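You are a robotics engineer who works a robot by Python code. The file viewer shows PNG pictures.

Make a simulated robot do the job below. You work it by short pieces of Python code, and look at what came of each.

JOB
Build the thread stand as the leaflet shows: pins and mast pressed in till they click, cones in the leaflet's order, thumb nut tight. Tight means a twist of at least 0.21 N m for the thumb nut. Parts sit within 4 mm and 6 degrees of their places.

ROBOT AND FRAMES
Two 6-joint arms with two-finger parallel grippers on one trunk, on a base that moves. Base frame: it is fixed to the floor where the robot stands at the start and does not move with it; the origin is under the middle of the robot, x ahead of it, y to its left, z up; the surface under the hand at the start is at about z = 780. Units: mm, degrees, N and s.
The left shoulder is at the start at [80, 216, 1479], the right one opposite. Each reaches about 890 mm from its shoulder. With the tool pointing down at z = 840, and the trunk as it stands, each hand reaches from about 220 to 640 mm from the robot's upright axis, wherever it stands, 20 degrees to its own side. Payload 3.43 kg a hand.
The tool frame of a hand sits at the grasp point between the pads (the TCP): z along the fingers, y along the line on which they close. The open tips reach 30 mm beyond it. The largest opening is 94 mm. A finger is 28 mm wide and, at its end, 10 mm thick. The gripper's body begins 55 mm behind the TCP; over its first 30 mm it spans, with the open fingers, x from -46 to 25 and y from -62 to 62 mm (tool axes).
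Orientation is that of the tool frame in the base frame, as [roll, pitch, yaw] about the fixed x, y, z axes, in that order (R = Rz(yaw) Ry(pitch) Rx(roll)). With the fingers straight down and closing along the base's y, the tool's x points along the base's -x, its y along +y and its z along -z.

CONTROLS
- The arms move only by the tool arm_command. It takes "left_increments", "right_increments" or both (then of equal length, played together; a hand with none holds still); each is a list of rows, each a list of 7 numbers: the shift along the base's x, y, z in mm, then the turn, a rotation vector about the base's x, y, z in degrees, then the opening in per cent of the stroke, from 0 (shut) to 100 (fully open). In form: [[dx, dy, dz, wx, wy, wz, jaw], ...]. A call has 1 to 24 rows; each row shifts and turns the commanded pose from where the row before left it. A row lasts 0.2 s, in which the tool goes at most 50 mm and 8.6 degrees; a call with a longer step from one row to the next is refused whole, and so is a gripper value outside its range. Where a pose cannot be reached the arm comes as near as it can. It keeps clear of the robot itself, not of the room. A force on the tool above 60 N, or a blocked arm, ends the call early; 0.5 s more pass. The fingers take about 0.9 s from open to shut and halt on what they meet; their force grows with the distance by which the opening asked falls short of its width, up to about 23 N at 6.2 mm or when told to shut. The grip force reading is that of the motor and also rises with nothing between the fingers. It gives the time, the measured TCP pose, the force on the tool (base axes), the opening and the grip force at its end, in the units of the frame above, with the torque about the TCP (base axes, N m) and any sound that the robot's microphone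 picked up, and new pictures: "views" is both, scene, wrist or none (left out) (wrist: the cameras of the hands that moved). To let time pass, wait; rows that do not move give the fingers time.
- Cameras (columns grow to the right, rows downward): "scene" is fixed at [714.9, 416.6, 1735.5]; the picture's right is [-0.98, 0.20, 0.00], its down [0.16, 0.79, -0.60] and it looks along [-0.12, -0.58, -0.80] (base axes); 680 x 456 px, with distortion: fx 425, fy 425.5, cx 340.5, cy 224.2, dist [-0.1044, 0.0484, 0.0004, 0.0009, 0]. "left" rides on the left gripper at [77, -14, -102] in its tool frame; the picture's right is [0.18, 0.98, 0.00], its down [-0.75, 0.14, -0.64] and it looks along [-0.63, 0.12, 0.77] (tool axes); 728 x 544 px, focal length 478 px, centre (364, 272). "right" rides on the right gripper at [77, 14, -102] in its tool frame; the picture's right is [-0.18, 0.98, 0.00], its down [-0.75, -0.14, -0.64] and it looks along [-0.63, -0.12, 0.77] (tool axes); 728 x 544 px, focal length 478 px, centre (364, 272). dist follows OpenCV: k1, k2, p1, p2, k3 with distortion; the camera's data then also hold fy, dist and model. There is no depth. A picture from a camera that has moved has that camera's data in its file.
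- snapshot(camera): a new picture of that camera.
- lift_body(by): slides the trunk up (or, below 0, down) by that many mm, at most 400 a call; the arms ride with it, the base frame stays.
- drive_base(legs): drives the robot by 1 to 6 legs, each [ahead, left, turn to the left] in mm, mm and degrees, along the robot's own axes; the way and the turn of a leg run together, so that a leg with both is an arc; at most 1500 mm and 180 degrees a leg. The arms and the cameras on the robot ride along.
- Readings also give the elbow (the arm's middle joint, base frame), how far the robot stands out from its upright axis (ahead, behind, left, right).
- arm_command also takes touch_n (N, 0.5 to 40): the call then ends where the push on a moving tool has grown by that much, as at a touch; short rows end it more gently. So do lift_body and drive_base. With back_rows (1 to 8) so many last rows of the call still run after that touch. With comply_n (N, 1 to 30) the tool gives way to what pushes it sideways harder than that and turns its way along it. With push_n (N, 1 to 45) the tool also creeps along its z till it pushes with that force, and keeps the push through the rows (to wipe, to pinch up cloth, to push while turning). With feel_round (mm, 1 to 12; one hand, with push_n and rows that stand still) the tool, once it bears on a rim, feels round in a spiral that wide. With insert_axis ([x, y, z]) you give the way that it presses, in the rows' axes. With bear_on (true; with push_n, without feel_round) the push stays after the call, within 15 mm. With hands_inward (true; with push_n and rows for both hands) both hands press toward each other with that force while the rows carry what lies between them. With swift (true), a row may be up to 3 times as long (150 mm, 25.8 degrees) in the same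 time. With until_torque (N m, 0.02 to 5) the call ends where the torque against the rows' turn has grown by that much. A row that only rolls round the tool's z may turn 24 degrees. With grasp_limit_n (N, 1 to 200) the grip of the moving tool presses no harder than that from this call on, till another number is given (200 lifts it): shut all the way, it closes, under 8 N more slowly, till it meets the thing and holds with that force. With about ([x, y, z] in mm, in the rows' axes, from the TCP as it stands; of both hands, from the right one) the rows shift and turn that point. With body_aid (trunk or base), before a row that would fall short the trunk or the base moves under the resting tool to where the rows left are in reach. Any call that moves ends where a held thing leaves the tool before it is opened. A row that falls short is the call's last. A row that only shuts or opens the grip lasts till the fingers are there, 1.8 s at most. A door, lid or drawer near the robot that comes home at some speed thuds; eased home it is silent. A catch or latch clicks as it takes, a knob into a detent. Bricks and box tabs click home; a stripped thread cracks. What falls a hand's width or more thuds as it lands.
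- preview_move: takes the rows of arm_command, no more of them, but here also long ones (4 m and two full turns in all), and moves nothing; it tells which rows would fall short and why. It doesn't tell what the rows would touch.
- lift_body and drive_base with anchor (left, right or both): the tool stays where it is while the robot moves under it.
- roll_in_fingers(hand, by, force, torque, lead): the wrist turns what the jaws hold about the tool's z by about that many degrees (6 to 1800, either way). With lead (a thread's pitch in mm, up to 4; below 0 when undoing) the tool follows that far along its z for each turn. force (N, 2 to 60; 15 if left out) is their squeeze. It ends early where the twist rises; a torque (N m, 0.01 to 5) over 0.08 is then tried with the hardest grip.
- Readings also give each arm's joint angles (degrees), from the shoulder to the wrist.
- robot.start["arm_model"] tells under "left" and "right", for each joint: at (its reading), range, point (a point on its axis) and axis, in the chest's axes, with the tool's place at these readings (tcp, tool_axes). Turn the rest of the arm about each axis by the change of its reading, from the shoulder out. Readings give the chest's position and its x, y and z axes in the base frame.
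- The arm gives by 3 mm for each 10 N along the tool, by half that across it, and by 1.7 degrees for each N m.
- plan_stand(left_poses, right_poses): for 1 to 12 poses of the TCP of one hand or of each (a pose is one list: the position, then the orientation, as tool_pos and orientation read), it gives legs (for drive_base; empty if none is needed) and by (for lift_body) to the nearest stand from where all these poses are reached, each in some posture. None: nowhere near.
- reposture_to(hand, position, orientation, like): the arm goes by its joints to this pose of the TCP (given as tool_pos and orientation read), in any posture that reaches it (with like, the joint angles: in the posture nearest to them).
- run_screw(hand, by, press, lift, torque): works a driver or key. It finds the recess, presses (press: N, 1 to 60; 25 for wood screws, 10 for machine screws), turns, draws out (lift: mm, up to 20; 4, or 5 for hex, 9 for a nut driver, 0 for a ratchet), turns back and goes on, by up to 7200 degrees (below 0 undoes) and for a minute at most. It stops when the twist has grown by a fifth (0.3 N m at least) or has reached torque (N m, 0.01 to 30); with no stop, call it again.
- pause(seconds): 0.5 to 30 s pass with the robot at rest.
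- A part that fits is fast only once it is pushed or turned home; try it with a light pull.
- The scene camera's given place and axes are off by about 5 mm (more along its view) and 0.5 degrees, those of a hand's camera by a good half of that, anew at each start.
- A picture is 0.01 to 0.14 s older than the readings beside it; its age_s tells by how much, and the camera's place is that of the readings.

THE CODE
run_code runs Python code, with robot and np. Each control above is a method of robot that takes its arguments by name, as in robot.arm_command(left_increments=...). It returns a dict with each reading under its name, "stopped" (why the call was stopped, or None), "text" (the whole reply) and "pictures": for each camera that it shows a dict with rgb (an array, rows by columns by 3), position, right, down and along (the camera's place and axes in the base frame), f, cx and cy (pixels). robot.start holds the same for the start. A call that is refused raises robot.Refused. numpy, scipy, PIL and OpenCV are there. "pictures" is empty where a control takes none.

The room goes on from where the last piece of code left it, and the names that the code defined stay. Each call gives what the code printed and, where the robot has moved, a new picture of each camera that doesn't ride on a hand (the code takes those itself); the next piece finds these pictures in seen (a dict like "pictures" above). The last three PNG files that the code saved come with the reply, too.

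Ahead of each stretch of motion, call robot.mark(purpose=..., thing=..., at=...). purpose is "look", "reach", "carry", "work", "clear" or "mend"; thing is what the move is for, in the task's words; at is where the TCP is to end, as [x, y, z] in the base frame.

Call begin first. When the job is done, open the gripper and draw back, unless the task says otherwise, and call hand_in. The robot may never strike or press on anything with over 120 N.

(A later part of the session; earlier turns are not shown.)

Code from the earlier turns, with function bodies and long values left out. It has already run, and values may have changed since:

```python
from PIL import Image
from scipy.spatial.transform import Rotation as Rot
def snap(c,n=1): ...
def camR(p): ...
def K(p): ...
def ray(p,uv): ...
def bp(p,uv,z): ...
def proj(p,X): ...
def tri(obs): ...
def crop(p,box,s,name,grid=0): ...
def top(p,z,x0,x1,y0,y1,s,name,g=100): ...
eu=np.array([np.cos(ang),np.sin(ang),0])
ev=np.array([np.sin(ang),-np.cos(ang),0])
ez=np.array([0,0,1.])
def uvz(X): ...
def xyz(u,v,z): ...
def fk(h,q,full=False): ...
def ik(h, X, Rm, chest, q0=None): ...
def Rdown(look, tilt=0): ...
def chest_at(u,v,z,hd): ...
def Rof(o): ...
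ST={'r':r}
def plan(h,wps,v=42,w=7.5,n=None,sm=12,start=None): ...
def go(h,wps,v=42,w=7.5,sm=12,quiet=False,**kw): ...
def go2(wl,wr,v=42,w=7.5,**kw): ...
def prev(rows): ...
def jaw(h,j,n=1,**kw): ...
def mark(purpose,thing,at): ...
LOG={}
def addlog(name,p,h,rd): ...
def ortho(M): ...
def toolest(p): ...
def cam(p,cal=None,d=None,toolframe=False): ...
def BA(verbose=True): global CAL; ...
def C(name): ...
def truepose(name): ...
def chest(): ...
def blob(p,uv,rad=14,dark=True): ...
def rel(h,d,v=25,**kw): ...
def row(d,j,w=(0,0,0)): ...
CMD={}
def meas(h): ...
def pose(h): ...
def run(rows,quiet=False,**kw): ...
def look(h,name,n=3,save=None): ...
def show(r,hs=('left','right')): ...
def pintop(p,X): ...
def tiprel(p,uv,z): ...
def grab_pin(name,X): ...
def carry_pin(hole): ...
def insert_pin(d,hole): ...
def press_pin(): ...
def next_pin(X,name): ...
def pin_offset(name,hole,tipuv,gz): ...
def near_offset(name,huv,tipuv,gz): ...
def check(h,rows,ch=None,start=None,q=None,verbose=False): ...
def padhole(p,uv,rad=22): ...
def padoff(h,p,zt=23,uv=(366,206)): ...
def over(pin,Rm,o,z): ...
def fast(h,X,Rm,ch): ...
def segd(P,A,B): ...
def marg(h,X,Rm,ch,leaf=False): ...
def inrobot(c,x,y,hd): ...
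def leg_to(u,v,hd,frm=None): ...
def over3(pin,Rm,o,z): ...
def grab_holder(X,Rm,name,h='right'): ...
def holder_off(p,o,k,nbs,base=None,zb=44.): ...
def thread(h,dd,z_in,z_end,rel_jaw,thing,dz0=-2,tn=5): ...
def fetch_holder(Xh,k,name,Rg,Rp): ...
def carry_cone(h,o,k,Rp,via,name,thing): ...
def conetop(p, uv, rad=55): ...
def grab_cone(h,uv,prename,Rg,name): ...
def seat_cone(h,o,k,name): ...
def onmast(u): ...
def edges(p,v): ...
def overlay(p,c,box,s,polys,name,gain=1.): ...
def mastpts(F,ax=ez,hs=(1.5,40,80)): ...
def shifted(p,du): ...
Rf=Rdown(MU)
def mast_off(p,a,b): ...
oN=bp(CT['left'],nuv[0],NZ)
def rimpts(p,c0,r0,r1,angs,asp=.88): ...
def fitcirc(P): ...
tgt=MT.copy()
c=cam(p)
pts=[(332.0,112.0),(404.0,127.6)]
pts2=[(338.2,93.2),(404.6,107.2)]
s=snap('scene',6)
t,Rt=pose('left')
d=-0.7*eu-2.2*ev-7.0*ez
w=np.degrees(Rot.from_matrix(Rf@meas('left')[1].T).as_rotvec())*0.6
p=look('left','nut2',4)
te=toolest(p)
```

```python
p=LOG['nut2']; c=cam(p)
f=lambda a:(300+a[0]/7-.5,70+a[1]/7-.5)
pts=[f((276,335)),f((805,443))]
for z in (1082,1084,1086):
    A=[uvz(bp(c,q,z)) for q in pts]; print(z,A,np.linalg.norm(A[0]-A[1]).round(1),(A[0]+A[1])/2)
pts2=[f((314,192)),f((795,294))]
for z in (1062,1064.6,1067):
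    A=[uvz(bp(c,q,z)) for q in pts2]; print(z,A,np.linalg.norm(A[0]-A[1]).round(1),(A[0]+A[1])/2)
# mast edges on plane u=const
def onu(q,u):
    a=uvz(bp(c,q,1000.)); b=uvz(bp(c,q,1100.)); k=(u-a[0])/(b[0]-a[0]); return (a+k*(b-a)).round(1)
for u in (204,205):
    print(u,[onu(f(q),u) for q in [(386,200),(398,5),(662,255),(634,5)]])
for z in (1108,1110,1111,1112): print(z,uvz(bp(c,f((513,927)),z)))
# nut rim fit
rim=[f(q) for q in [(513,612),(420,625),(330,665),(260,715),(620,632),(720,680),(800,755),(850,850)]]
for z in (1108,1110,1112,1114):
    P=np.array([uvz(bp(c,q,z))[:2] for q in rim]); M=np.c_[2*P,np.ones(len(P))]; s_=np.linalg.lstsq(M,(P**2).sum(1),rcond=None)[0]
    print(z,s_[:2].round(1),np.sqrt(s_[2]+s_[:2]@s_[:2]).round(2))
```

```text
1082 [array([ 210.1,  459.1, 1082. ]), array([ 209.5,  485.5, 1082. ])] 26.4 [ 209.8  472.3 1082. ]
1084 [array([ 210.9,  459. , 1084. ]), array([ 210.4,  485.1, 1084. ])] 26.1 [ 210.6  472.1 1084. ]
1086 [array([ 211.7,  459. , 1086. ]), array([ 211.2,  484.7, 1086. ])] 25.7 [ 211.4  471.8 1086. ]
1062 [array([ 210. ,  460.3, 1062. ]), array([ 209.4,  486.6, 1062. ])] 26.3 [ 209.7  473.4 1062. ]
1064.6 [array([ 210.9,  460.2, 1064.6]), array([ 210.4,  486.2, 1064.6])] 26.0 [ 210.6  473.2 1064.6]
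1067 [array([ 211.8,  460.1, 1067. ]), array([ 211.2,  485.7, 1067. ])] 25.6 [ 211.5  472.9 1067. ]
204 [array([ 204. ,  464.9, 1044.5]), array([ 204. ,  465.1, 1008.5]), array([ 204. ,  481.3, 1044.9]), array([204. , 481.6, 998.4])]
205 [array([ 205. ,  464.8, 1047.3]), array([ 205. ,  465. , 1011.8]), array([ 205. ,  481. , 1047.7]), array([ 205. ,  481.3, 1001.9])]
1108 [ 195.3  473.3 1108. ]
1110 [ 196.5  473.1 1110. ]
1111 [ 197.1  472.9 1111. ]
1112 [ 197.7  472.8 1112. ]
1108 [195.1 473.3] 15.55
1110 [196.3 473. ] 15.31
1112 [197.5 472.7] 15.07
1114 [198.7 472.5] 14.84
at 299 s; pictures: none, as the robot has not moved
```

```python
d=0.3*eu+0.1*ev
rows=[row(d-2.0*ez,0)]+[row(-1.5*ez,0)]*7
r=run({'left':rows},touch_n=3)
p=look('left','nut3',4)
crop(p,(300,70,440,250),5,'/tmp/a.png',10)
te=toolest(p); print(uvz(te[0]), uvz(te[0]+te[1]@oN))
```

```text
t 300.6 stopped stopped in row 6 (left hand): the force on the tool changed by as much as was asked; the commanded pose now lies on the row's line, as far along as the tool got chest z 1492.7
  left uvz [ 197.5  472.3 1128.6] ori [-179.8, 0.0, 29.2] F [-0.2, 0.6, -0.2] T [0.01, -0.02, 0.01] w 28.1 gf 23.3 q [-15.1, 55.1, 0.0, 44.8, -0.2, -99.7, 105.7]
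  > stopped in row 6 (left hand): the force on the tool changed by as much as was asked; the commanded pose now lies on the row's line, as far along as the tool got
[ 197.6  472.3 1129.1] [ 198.6  473.3 1105.5]
at 301 s; pictures: scene, a.png
```

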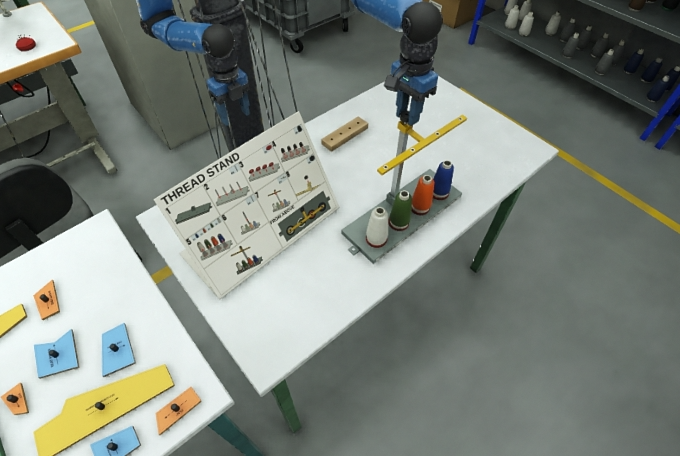

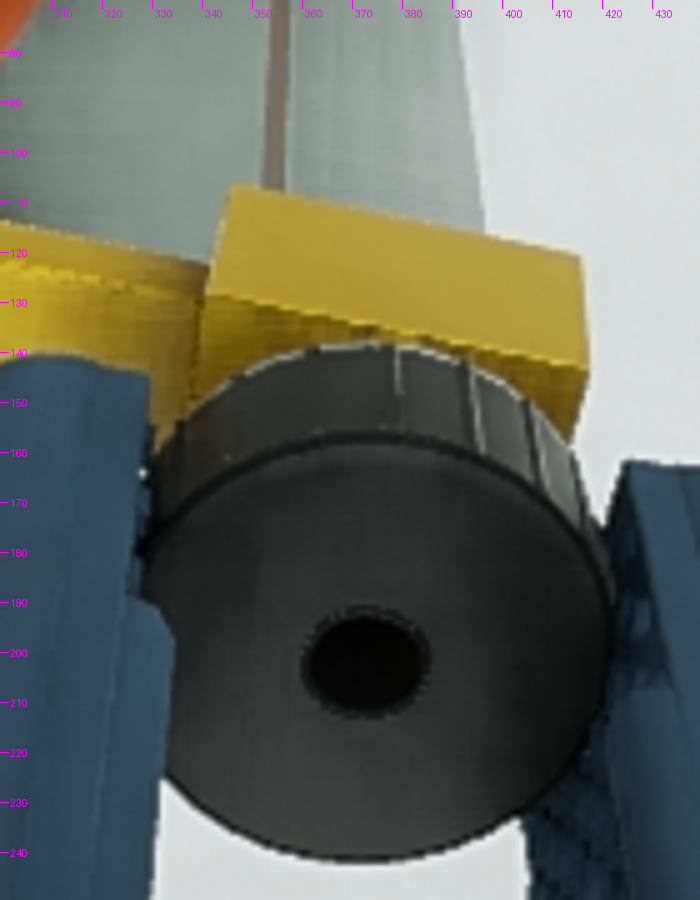

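```python
p=LOG['nut3']; c=cam(p)
crop(p,(325,95,425,165),10,'/tmp/a.png',10)
f=lambda a:(300+a[0]/5-.5,70+a[1]/5-.5)
for z,pts in ((1084,[f((206,291)),f((590,370))]),(1064.6,[f((230,184)),f((581,257))])):
    A=[uvz(bp(c,q,z)) for q in pts]; print(z,A,np.linalg.norm(A[0]-A[1]).round(1),(A[0]+A[1])/2)
for z in (1104,1105.5,1107): print(z,uvz(bp(c,f((366,662)),z)))
print([onu(f(q),205) for q in [(284,185),(291,5),(484,228),(460,5)]])
print(ST['r']['text'])
```

```text
1084 [array([ 211.5,  460.1, 1084. ]), array([ 210.9,  486.1, 1084. ])] 26.0 [ 211.2  473.1 1084. ]
1064.6 [array([ 211.4,  461.1, 1064.6]), array([ 210.9,  487.1, 1064.6])] 26.0 [ 211.1  474.1 1064.6]
1104 [ 197.9  473.2 1104. ]
1105.5 [ 198.8  473.  1105.5]
1107 [ 199.7  472.8 1107. ]
[array([ 205. ,  465.9, 1045.8]), array([ 205. ,  466. , 1000.7]), array([ 205. ,  482.2, 1047. ]), array([205. , 482.7, 990.5])]
clock: 300.6
left_tool_pos: [402.3, -316.6, 1128.6]
left_orientation: [-179.8, 0.0, 29.2]
left_contact_force: [-0.2, 0.6, -0.2]
left_torque: [0.01, -0.02, 0.01]
left_gripper_width: 28.1
left_finger_force: 23.3
left_joint angles: [-15.1, 55.1, 0.0, 44.8, -0.2, -99.7, 105.7]
left_elbow: [473.9, -626.3, 1317.0]
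right_tool_pos: [811.1, -560.4, 1000.7]
right_orientation: [-179.7, 0.1, -60.9]
right_contact_force: [1.2, 0.7, 0.2]
right_torque: [0.02, 0.03, 0.0]
right_gripper_width: 56.7
right_finger_force: 0.1
right_joint angles: [-6.3, -22.9, 0.0, 130.5, -0.2, -107.4, 5.8]
right_elbow: [991.6, -818.1, 1144.4]
left joints allow a turn about the tool's z of: [270.0, -60.0]
trunk travel left (down, up): [-825.0, 15.0]
robot x, y, heading: [776.5, -903.7, 118.9]
stands out: [744.0, 377.0, 327.0, 356.0]
chest position: [778.1, -903.1, 1492.7]
chest axes: [[-0.4794, 0.8776, -0.0001], [-0.8776, -0.4794, 0.0001], [0.0, 0.0001, 1.0]]
stopped in row 6 (left hand): the force on the tool changed by as much as was asked; the commanded pose now lies on the row's line, as far along as the tool got
at 301 s; pictures: a.png
```

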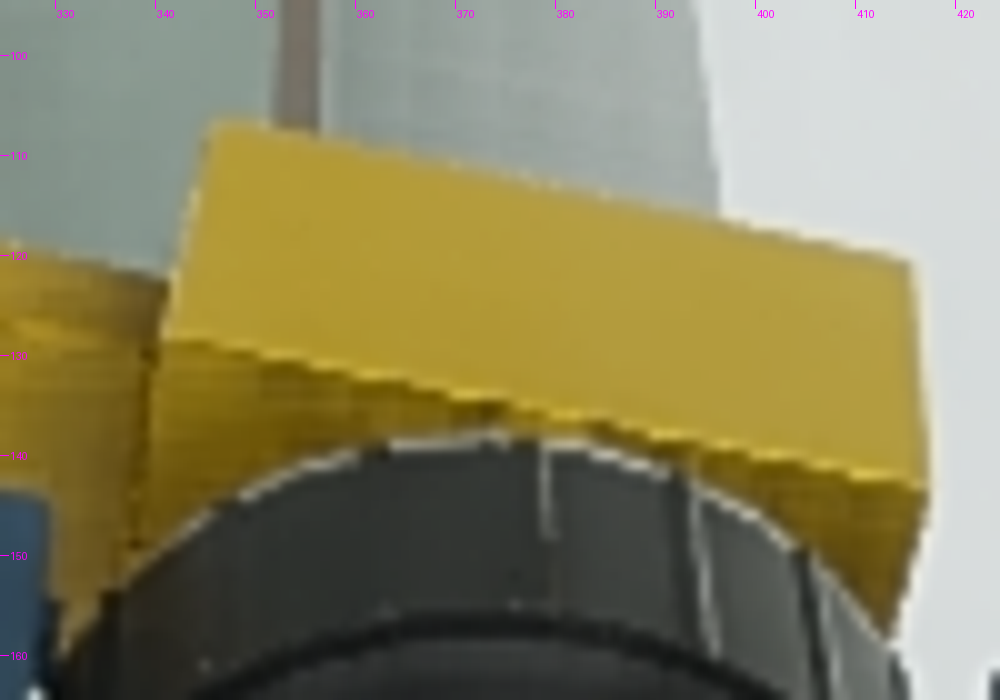

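```python
t,Rt=meas('left'); zt=Rt[:,2]
mark('work','thumb nut',[t[0],t[1],1120])
d=-0.4*eu+0.7*ev
rows=[row(d,0,zt*3),row([0,0,0],0,zt*8)]+[row([0,0,0],0,zt*16)]*14+[row([0,0,0],0,zt*8)]
ab=[float(a) for a in Rt@np.array([0.8,0.4,0])]
try:
    r=run({'left':rows},push_n=4,until_torque=0.15,about=ab)
    p=look('left','nut4',4,'/tmp/a.png')
    crop(p,(300,70,440,250),5,'/tmp/b.png',10)
except robot.Refused as e:
    print('refused',e)
```

```text
t 304.4 stopped None chest z 1493.2
  left uvz [ 197.1  474.  1129.3] ori [179.5, -0.4, 145.9] F [-0.9, -0.3, 3.4] T [0.02, 0.01, 0.01] w 28.1 gf 22.9 q [-15.1, 54.2, 0.0, 46.5, 0.1, -100.0, -137.6]
at 304 s; pictures: scene, a.png, b.png
```

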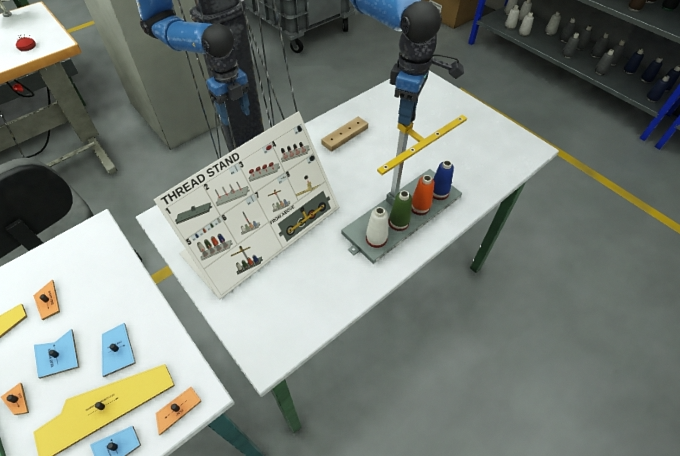

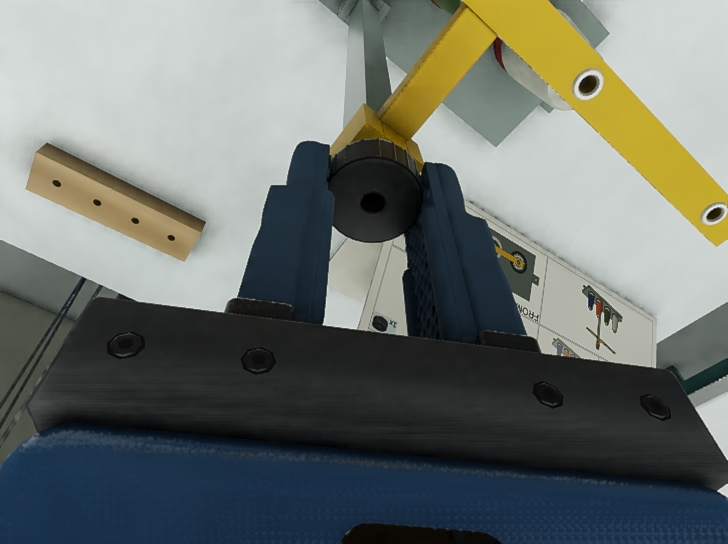

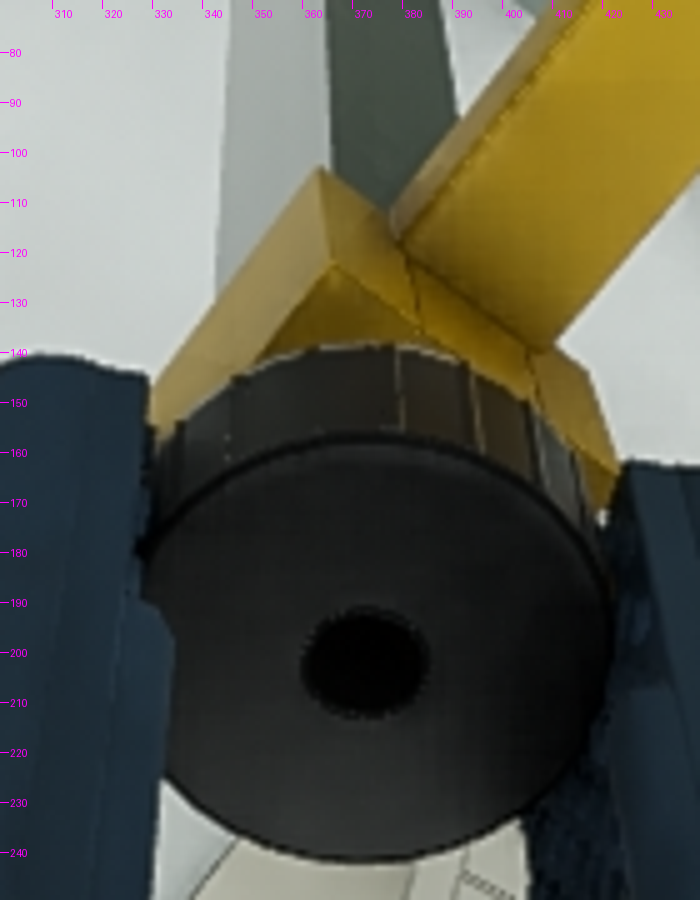

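```python
p=LOG['nut4']; c=cam(p)
f=lambda a:(300+a[0]/5-.5,70+a[1]/5-.5)
print([uvz(bp(c,f((333,262)),z)) for z in (1082,1083.5,1085)], [uvz(bp(c,f((321,167)),z)) for z in (1062.6,1064,1066)])
te=toolest(p); print(uvz(te[0]), uvz(te[0]+te[1]@oN))
r=run({'left':[row([0,0,1.3],0),row([0,0,1.2],0),row([0,0,0],0),row([0,0,0],0)]})
print(r['left_mean force'])
```

```text
[array([ 186.1,  460.3, 1082. ]), array([ 185.7,  459.9, 1083.5]), array([ 185.3,  459.4, 1085. ])] [array([ 186.2,  461.3, 1062.6]), array([ 185.9,  460.9, 1064. ]), array([ 185.4,  460.4, 1066. ])]
[ 196.9  473.7 1129.4] [ 197.5  472.1 1105.8]
t 305.3 stopped None chest z 1493.8
  left uvz [ 196.5  474.4 1128.9] ori [179.5, -0.3, 146.1] F [0.9, 1.0, 1.6] T [0.03, -0.04, -0.03] w 28.1 gf 22.4 q [-15.1, 53.9, 0.0, 47.1, 0.1, -100.4, -137.5]
[0.07, 1.0, 1.11]
at 305 s; pictures: scene
```

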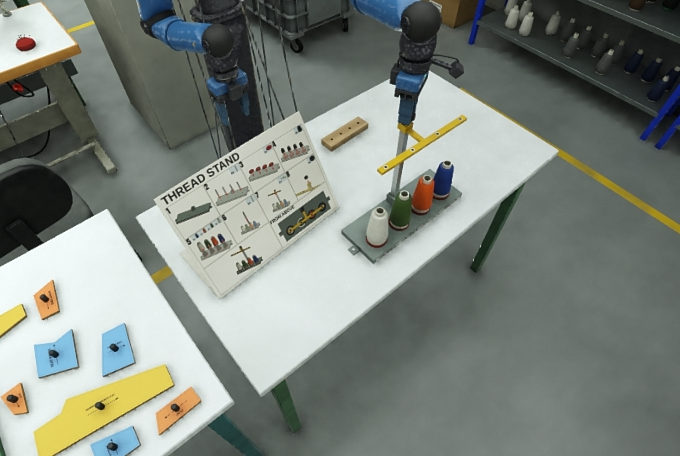

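```python
r=run({'left':[row([0,0,1.3],0),row([0,0,1.2],0),row([0,0,0],0),row([0,0,0],0)]})
print(r['left_mean force'])
p=look('left','nut5',4); crop(p,(300,70,440,250),5,'/tmp/b.png',10)
te=toolest(p); print(uvz(te[0]), uvz(te[0]+te[1]@oN))
```

```text
t 306.2 stopped None chest z 1493.8
  left uvz [ 196.   473.6 1132.5] ori [179.6, -0.3, 146.1] F [0.6, -0.6, 0.0] T [0.01, 0.02, -0.02] w 28.1 gf 23.0 q [-15.1, 53.9, 0.0, 47.6, 0.1, -101.0, -137.4]
[-0.02, -0.02, -0.42]
[ 196.2  473.8 1132.5] [ 196.8  472.2 1108.9]
at 306 s; pictures: scene, b.png
```

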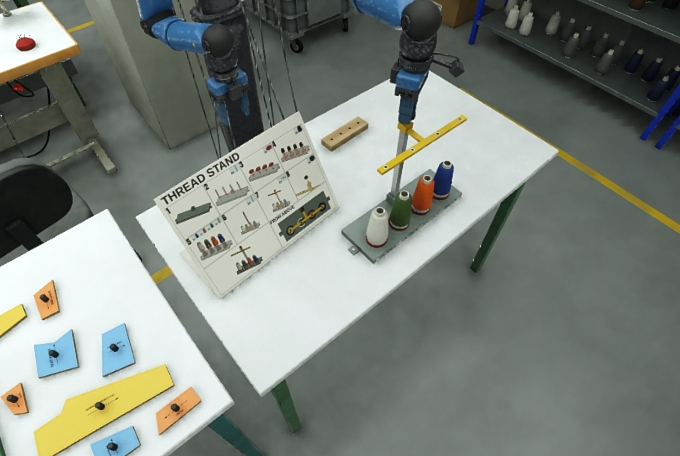

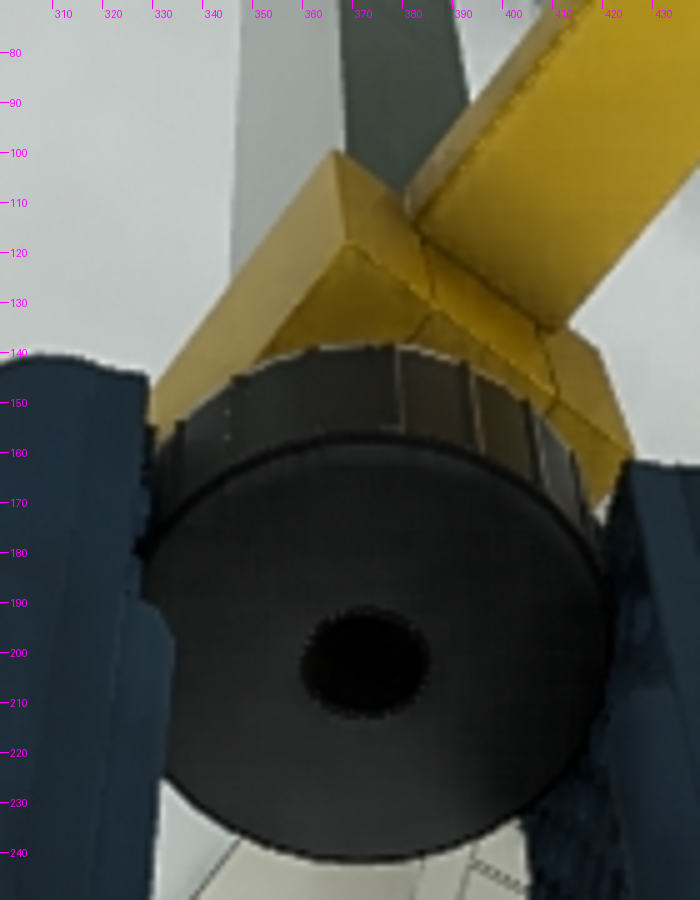

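```python
print(list(LOG.keys()))
out=[]
for k,p in LOG.items():
    try:
        c=cam(p); X=xyz(198.1,474,1090); q=np.ravel(proj(c,X)); dist=np.linalg.norm(c['position']-X)
        if (X-c['position'])@c['along']>0 and 20<q[0]<708 and 20<q[1]<520: print(k,p.get('hand'),q.round(0),round(dist))
    except Exception as e: pass
```

```text
['r2', 'l2', 'pin1pre', 'l3', 'R0', 'L0', 'R1', 'L1', 'S', 'pin1grip', 'h1hov', 'h1hov2', 'h1hov3', 'h1in', 'h1press', 'h1rel', 'pin2pre', 'pin2grip', 'h2hov', 'h2in', 'h2in2', 'h2in3', 'h2in4', 'pin3pre', 'pin3grip', 'h3hov', 'h3near', 'h3in', 'pin4pre', 'pin4grip', 'h4hov', 'h4near', 'h4in', 'padApre', 'padCpre', 'r5', 'l5', 'padApre2', 'padCpre2', 'padAgrip', 'padCgrip', 'padAhov', 'padChov', 'padAin', 'padCin', 'padArel', 'padCrel', 'padBpre', 'padBgrip', 'padBhov', 'padBrel', 'padDpre', 'padDat', 'padDgrip', 'padDhov', 'padDhov2', 'padDrel', 'holdDpre', 'holdDgrip', 'holdDhov', 'holdDrel', 'holdDrel2', 'holdApre', 'holdAgrip', 'holdAhov', 'l6', 'holdArel', 'holdBpre', 'holdBgrip', 'holdBhov', 'holdBrel', 'holdCpre', 'holdCgrip', 'holdChov', 'holdCrel', 'bluepre', 'greenpre', 'bluegrip', 'greengrip', 'bluehov', 'blueseat', 'bluerel', 'orangepre', 'orangegrip', 'orangehov', 'orangeseat', 'orangerel', 'whitepre', 'greenhov', 'greenseat', 'greenrel', 'whitegrip', 'whitehov', 'whiteseat', 'whiterel', 'ltuck', 'rtuck', 'ltrip1', 'rtrip1', 'ltrip2', 'rtrip2', 'lback', 'rback', 'mastpre', 'mastat', 'mastgrip', 'mastlift', 'watch1', 'masthov', 'watch2', 'mastnear', 'watch3', 'mastin', 'watch4', 'mastin2', 'watch5', 'mastpress', 'watch6', 'hubpre', 'hubgrip', 'hublift', 'hubhov', 'hubnear', 'hubseat', 'hubrel', 'nutpre', 'nutat', 'nutgrip', 'nut0', 'nut1', 'nut2', 'nut3', 'nut4', 'nut5']
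S None [406. 120.] 1030
hubhov left [360. 162.] 181
hubnear left [366. 178.] 166
hubseat left [375. 218.] 147
hubrel left [378. 220.] 146
nut1 left [364. 159.] 174
nut2 left [376. 168.] 168
nut3 left [375. 180.] 164
nut4 left [370. 183.] 165
nut5 left [372. 179.] 168
at 306 s; pictures: none, as the robot has not moved
```

```python
def tile(items,file,s=6):
    ims=[Image.fromarray(LOG[k]['rgb']).crop(b).resize(((b[2]-b[0])*s,(b[3]-b[1])*s),Image.BICUBIC) for k,b in items]
    W=sum(i.width for i in ims); H=max(i.height for i in ims); o=Image.new('RGB',(W,H)); x=0
    for i in ims: o.paste(i,(x,0)); x+=i.width
    o.save(file)
tile([('hubseat',(325,160,425,270)),('hubrel',(325,160,425,270))],'/tmp/a.png',7)
for k in ('watch2','watch3','watch6','mastpre','nutpre'):
    print(k,LOG[k].get('hand'),uvz(LOG[k]['position']))
Image.fromarray(LOG['mastpre']['rgb']).save('/tmp/b.png')
im=LOG['nutpre']['rgb']; Image.fromarray((255*(im/255.)**0.6).astype(np.uint8)).save('/tmp/c.png')
```

```text
watch2 left [ -50.   547.8 1043.4]
watch3 left [ -50.   547.8 1043.4]
watch6 left [ -49.7  547.6 1044.8]
mastpre right [ 583.2  880.1 1061.4]
nutpre left [ 56.2 538.1 964.3]
at 306 s; pictures: a.png, b.png, c.png
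```

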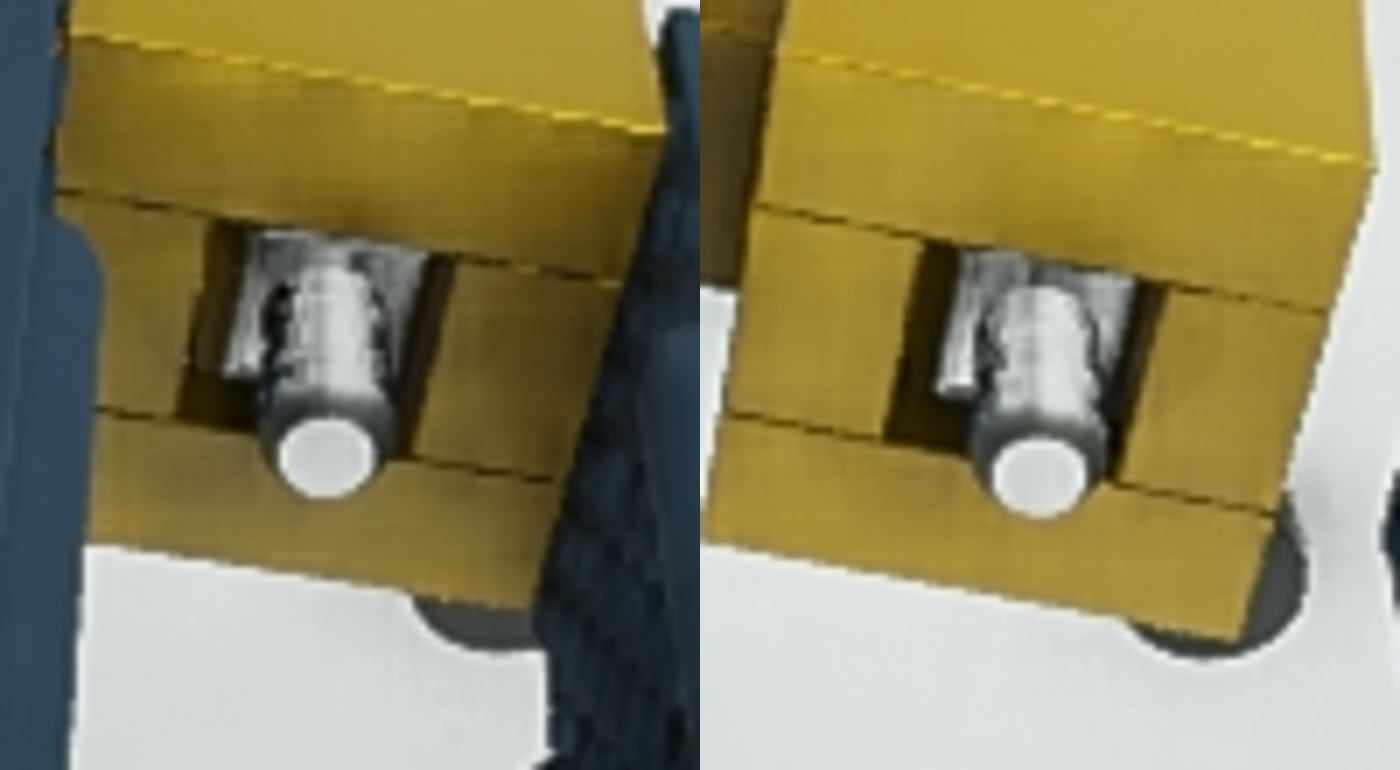

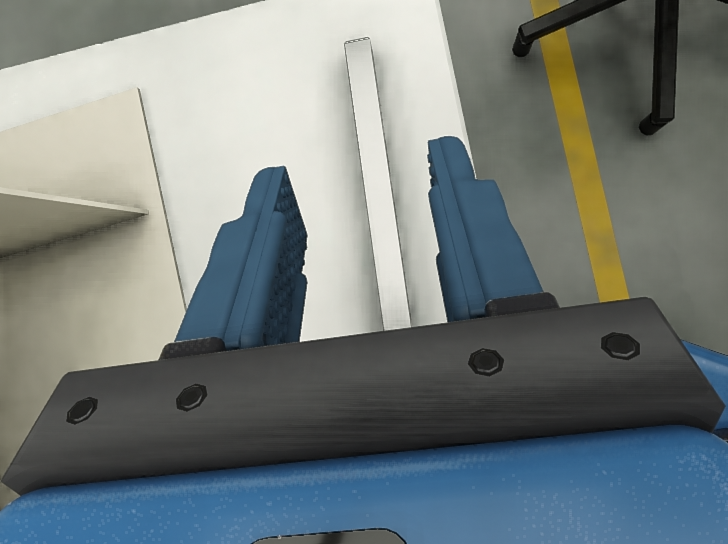

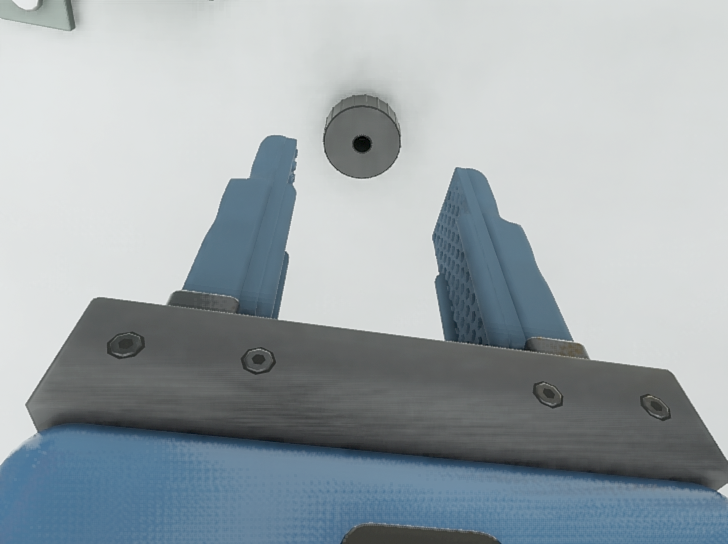

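```python
for k in ('hubgrip','mastgrip','nutgrip','pin1grip','padAgrip','holdAgrip'): print(k,LOG[k]['width'])
def tileg(items,file,s=6,g=0.55):
    ims=[Image.fromarray((255*(LOG[k]['rgb']/255.)**g).astype(np.uint8)).crop(b).resize(((b[2]-b[0])*s,(b[3]-b[1])*s),Image.BICUBIC) for k,b in items]
    W=sum(i.width for i in ims); H=max(i.height for i in ims); o=Image.new('RGB',(W,H)); x=0
    for i in ims: o.paste(i,(x,0)); x+=i.width
    o.save(file)
tileg([('nutat',(315,125,435,255))],'/tmp/a.png',8)
tileg([('nutgrip',(315,125,435,255))],'/tmp/b.png',8)
for k in ('nutpre','nutat','nutgrip','nut0'): print(k,uvz(toolest(LOG[k])[0]))
```

```text
hubgrip 25.7
mastgrip 15.5
nutgrip 28.2
pin1grip 9.3
padAgrip 55.4
holdAgrip 38.7
nutpre [-20.7 552.5 861.9]
nutat [-21.4 552.5 813.3]
nutgrip [-25.6 551.4 812.9]
nut0 [-25.6 551.4 812.9]
at 306 s; pictures: a.png, b.png
```

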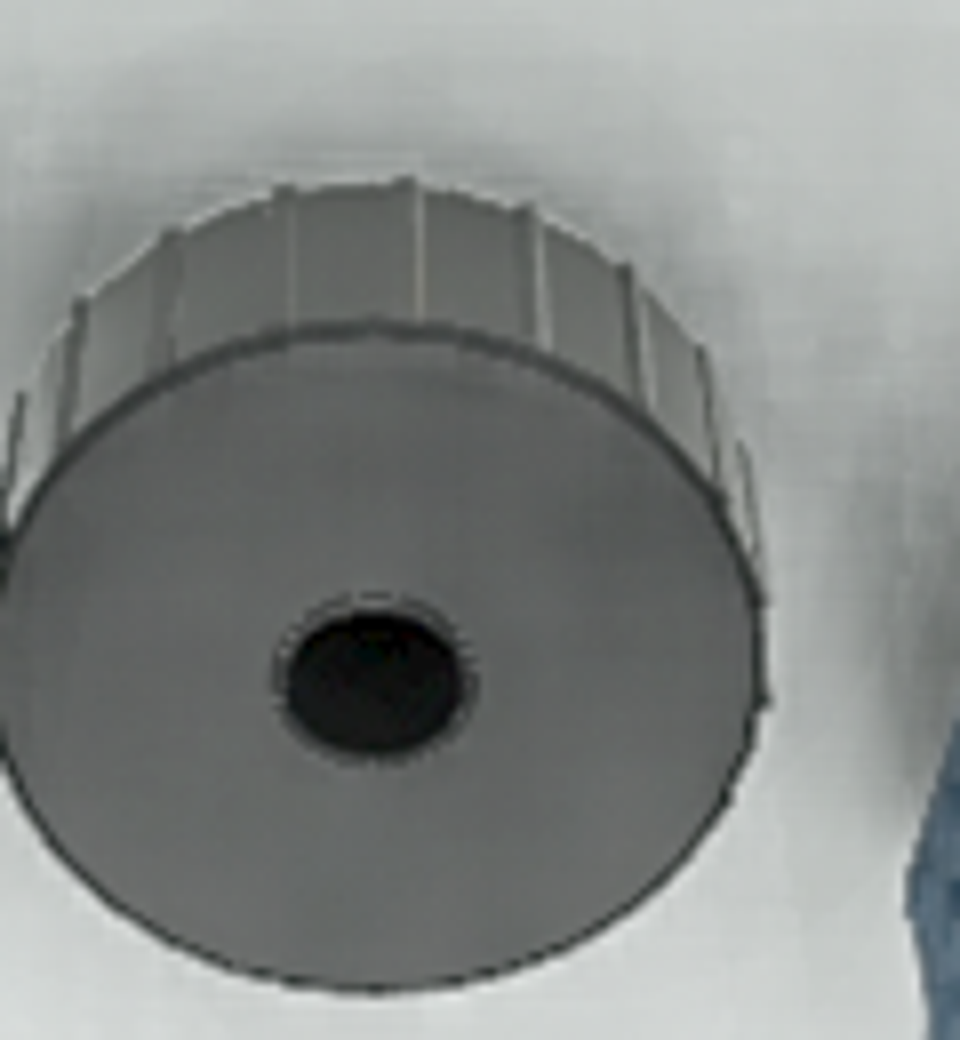

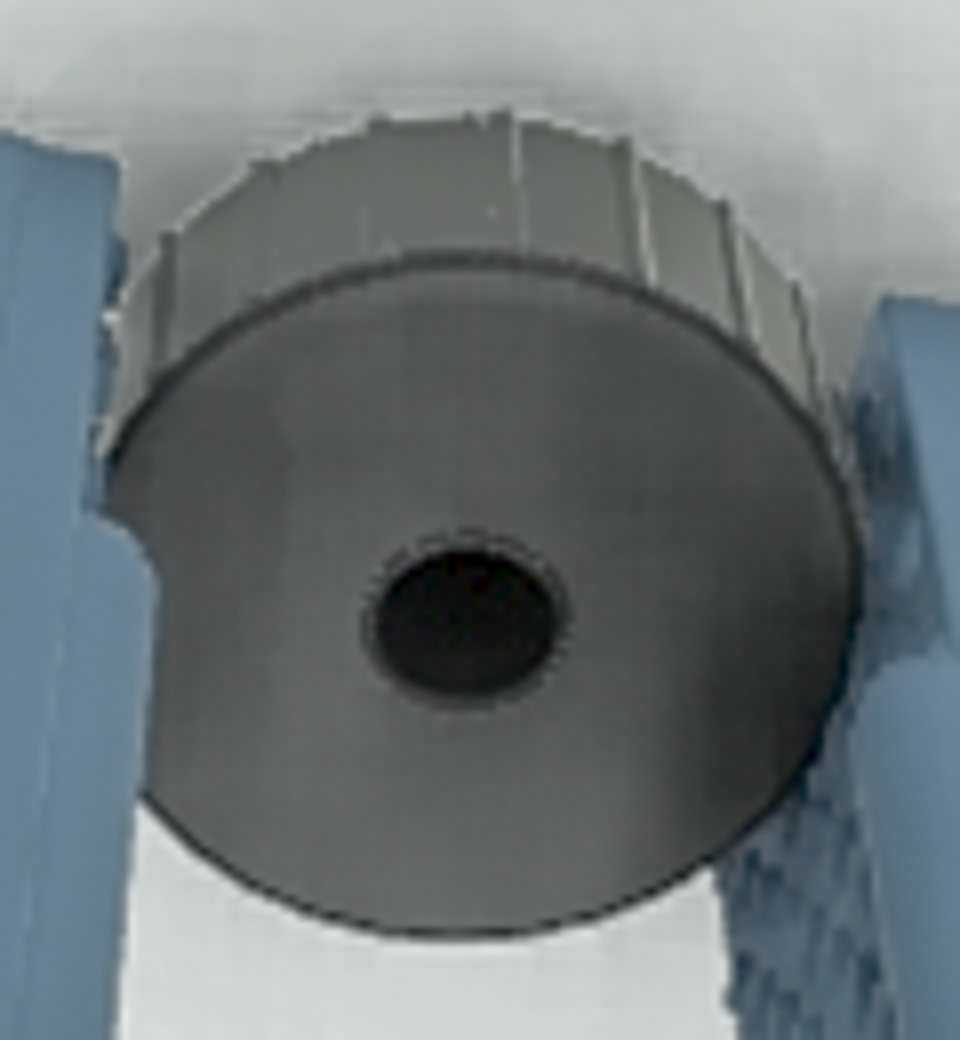

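```python
from scipy.optimize import least_squares
p=LOG['nutgrip']; cT=cam(p,toolframe=True)
g=lambda a:(315+a[0]/8-.5,125+a[1]/8-.5)
top=[g(a) for a in [(108,470),(160,382),(230,322),(330,275),(465,253),(600,270),(700,310),(790,385),(845,480),(864,580),(845,690),(800,775),(715,862),(600,921),(465,943),(330,924),(230,880),(140,800)]]
bot=[g(a) for a in [(205,208),(320,142),(440,118),(565,126),(680,172),(765,245)]]
def circ(pts,z,c=cT):
    P=np.array([bp(c,q,z)[:2] for q in pts]); M=np.c_[2*P,np.ones(len(P))]; s_=np.linalg.lstsq(M,(P**2).sum(1),rcond=None)[0]
    R=np.sqrt(s_[2]+s_[:2]@s_[:2]); return s_[:2],R,np.std(np.linalg.norm(P-s_[:2],axis=1))
for z in (18,20,21,22,23,24,25):
    ce,R,sd=circ(top,z)
    zs=np.arange(z+6,z+18,.1); er=[abs(np.mean([np.linalg.norm(bp(cT,q,zz)[:2]-ce) for q in bot])-R) for zz in zs]
    print(z,ce.round(2),round(R,2),round(sd,2),'hole',bp(cT,g((466,622)),z).round(2),'bottom z',zs[np.argmin(er)].round(1),'h',(zs[np.argmin(er)]-z).round(1))
# hub & stud in hubrel
p=LOG['hubrel']; c=cam(p); g2=lambda a:(325+a[0]/7-.5,160+a[1]/7-.5)
hc=[g2(a) for a in [(79,50),(675,163),(543,641),(8,541)]]
for z in (1082,1083,1084,1085):
    A=np.array([uvz(bp(c,q,z)) for q in hc]); print(z,A.mean(0).round(2),[round(np.linalg.norm(A[i]-A[(i+1)%4]),2) for i in range(4)])
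for z in (1091,1092,1093,1094,1095): print(z,uvz(bp(c,g2((339,476)),z)))
print(uvz(toolest(p)[0]))
```

```text
18 [4.5 0.1] 14.82 0.12 hole [ 4.4  0.1 18. ] bottom z 29.2 h 11.2
20 [3.3 0.4] 15.07 0.12 hole [ 3.2  0.4 20. ] bottom z 31.4 h 11.4
21 [2.7 0.5] 15.19 0.12 hole [ 2.6  0.5 21. ] bottom z 32.5 h 11.5
22 [2.1 0.7] 15.31 0.12 hole [ 2.   0.7 22. ] bottom z 33.6 h 11.6
23 [1.5 0.8] 15.43 0.12 hole [ 1.4  0.8 23. ] bottom z 34.7 h 11.7
24 [0.9 1. ] 15.55 0.12 hole [ 0.8  0.9 24. ] bottom z 35.8 h 11.8
25 [0.3 1.1] 15.67 0.13 hole [ 0.2  1.1 25. ] bottom z 36.9 h 11.9
1082 [ 195.7  472.6 1082. ] [np.float64(26.45), np.float64(26.75), np.float64(26.52), np.float64(26.18)]
1083 [ 196.3  472.4 1083. ] [np.float64(26.24), np.float64(26.54), np.float64(26.31), np.float64(25.98)]
1084 [ 196.9  472.3 1084. ] [np.float64(26.04), np.float64(26.34), np.float64(26.11), np.float64(25.78)]
1085 [ 197.6  472.1 1085. ] [np.float64(25.83), np.float64(26.13), np.float64(25.9), np.float64(25.57)]
1091 [ 195.7  473.  1091. ]
1092 [ 196.4  472.8 1092. ]
1093 [ 197.1  472.7 1093. ]
1094 [ 197.7  472.5 1094. ]
1095 [ 198.4  472.4 1095. ]
[ 199.1  471.3 1107.2]
at 306 s; pictures: none, as the robot has not moved
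```

```python
its=[]
for k,p in LOG.items():
    if k.startswith('nut') and k not in('nutpre','nutat'): continue
    try:
        c=cam(p); X=xyz(-24,552.5,785); q=np.ravel(proj(c,X)); dv=X-c['position']; dist=np.linalg.norm(dv)
        if dv@c['along']>0 and 15<q[0]<713 and 15<q[1]<300+(200 if 'hand' not in p else 0):
            print(k,p.get('hand'),q.round(0),round(dist),'elev',round(np.degrees(np.arcsin(-dv[2]/dist))),uvz(c['position'])); its.append((k,q,dist))
    except Exception as e: pass
```

```text
S None [424. 154.] 1401 elev 43 [ 828.2  -20.  1738.6]
padCpre right [318. 202.] 280 elev 59 [ -38.1  407.2 1023.5]
r5 right [318. 202.] 280 elev 59 [ -38.1  407.2 1023.5]
padChov right [192. 280.] 337 elev 45 [  55.7  328.5 1024.4]
padCin right [180. 297.] 325 elev 43 [  58.7  329.8 1006.6]
padBhov right [ 55. 263.] 370 elev 41 [ 142.7  327.6 1027.2]
padDhov right [141. 276.] 447 elev 29 [283.  308.5 998.8]
padDhov2 right [140. 288.] 446 elev 27 [284.9 304.4 989.4]
holdBpre right [496. 257.] 266 elev 49 [-64.7 384.2 987.5]
holdChov right [272. 295.] 355 elev 46 [  86.1  333.9 1042.7]
bluehov left [350. 264.] 398 elev 51 [ 107.8  339.4 1093.6]
rtuck right [474. 262.] 421 elev 50 [ -70.7  283.5 1105.4]
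hublift left [546. 107.] 304 elev 61 [   3.   697.1 1051.2]
hubhov left [391. 223.] 564 elev 56 [ 278.5  459.  1251.7]
hubnear left [395. 227.] 550 elev 55 [ 277.3  457.9 1235.3]
hubseat left [398. 240.] 532 elev 53 [ 277.6  455.3 1211.9]
hubrel left [400. 241.] 531 elev 53 [ 277.5  454.6 1211.5]
nutpre left [366. 142.] 200 elev 66 [ 56.7 535.6 966.8]
nutat left [368. 204.] 156 elev 58 [ 56.7 536.1 917.8]
at 306 s; pictures: none, as the robot has not moved
```

```python
D={k:q for k,q,d in its}
def bx(k,r=30): q=D[k].round().astype(int); return (k,(int(q[0]-r),int(q[1]-r),int(q[0]+r),int(q[1]+r)))
tileg([bx('padDhov'),bx('padDhov2'),bx('padBhov')],'/tmp/a.png',8,0.7)
tileg([bx('padCpre',40),bx('holdBpre',40),bx('padChov',40)],'/tmp/b.png',6,0.7)
its2=[]
p=LOG['nut4']; Image.fromarray(p['rgb']).crop((350,220,670,370)).rotate(180).resize((1600,750),Image.BICUBIC).save('/tmp/c.png')
```

```text
at 306 s; pictures: a.png, b.png, c.png
```

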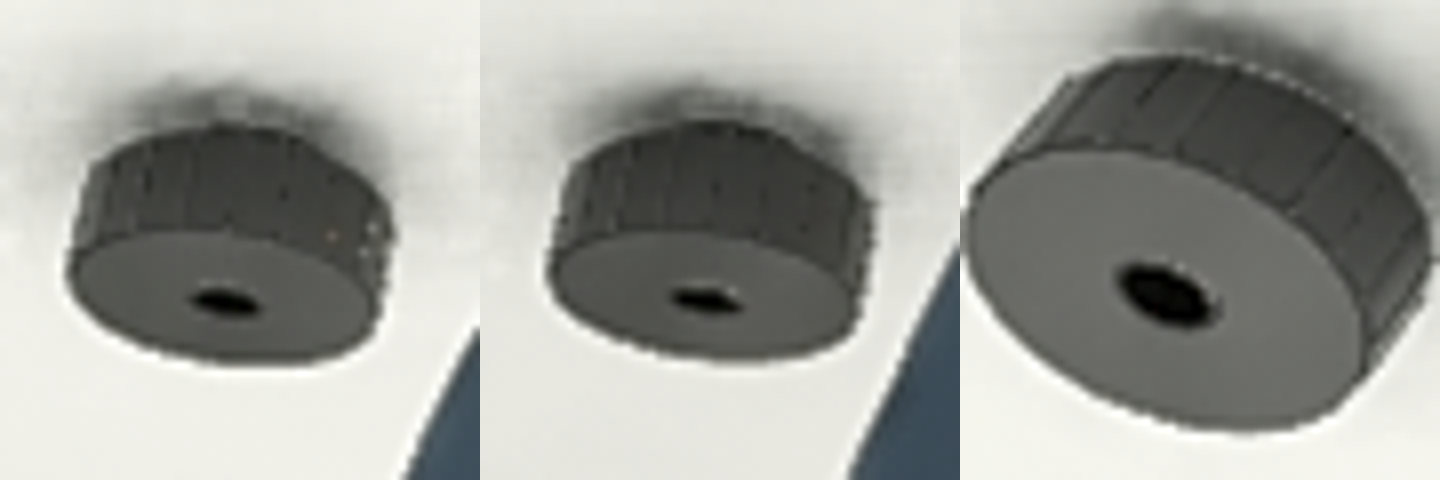

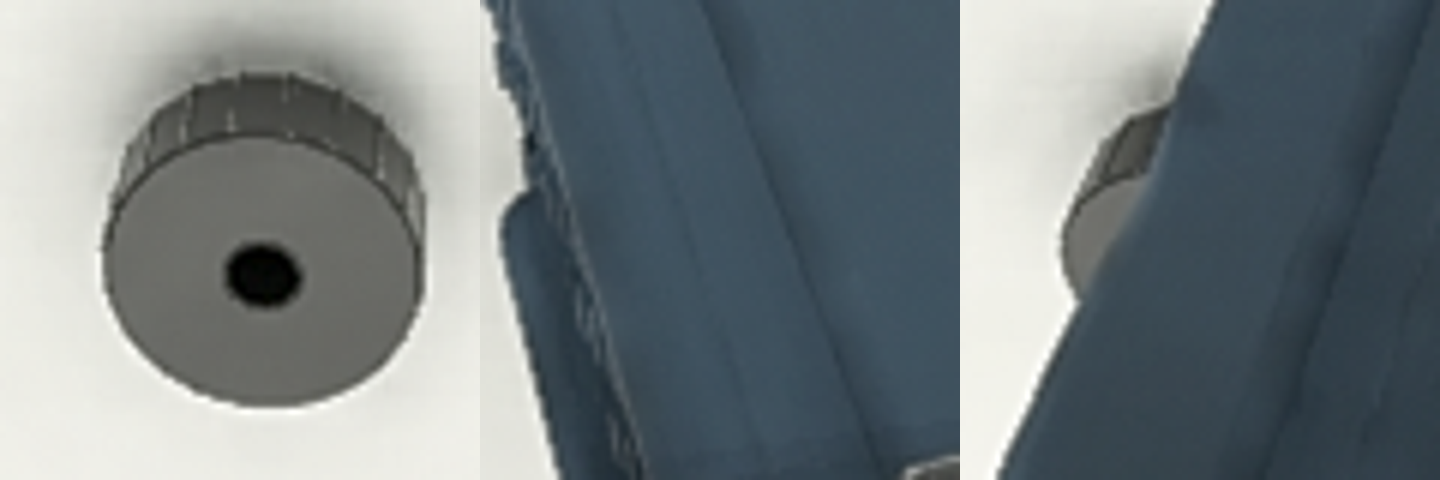

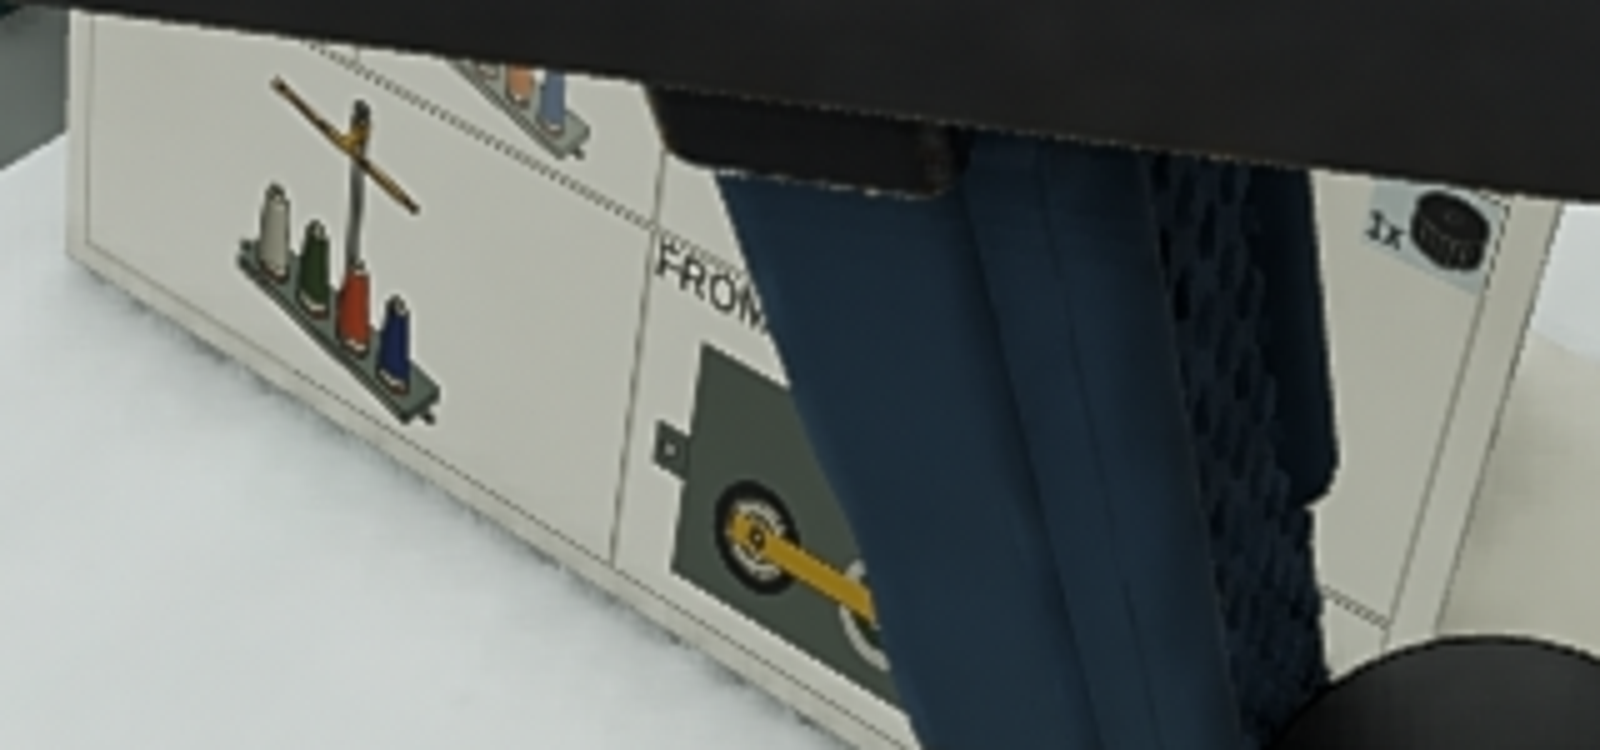

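```python
def px(k,r,s,a,xo=0): b=bx(k,r)[1]; return (b[0]+(a[0]-xo)/s-.5,b[1]+a[1]/s-.5)
obs={'padDhov':px('padDhov',30,8,(226,302)),'padDhov2':px('padDhov2',30,8,(706,300),480),'padBhov':px('padBhov',30,8,(1167,294),960),'padCpre':px('padCpre',40,6,(264,274)),
     'nutat':g((374,683)),'nutpre':(361.7,143.3)}
def tri(keys):
    f_=lambda X:np.concatenate([np.ravel(proj(cam(LOG[k]),X))-obs[k] for k in keys])
    s_=least_squares(f_,xyz(-24,552,790)); return s_.x,s_.fun.round(1)
for keys in (['padDhov','padDhov2','padBhov','padCpre'],list(obs),['nutat','nutpre']):
    X,e=tri(keys); print(uvz(X),e)
c=cam(LOG['padCpre']); rimC=[px('padCpre',40,6,a) for a in [(104,260),(125,195),(180,150),(255,135),(330,148),(395,195),(424,265),(405,340),(350,390),(270,408),(190,388),(128,335)]]
for z in (786,789,792,795): ce,R,sd=circ(rimC,z,c); print(z,uvz(np.r_[ce,z]),round(R,2),round(sd,2))
c=cam(LOG['nutpre']); tileg([('nutpre',(312,85,412,190))],'/tmp/a.png',9)
```

```text
[-21.9 549.9 793.9] [ 0.1 -0.1  0.2  0.7  0.1 -0.3 -0.1 -0.1]
[-21.4 550.  793.6] [ 0.6 -0.5  0.7  0.3  1.  -0.5  0.7 -0.1  0.1  0.6 -0.6  1. ]
[-20.5 549.9 794.8] [ 0.3  0.  -0.4 -0. ]
786 [-21.2 555.  786. ] 15.42 0.09
789 [-21.4 553.2 789. ] 15.22 0.09
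792 [-21.6 551.3 792. ] 15.03 0.09
795 [-21.8 549.4 795. ] 14.83 0.09
at 306 s; pictures: a.png
```

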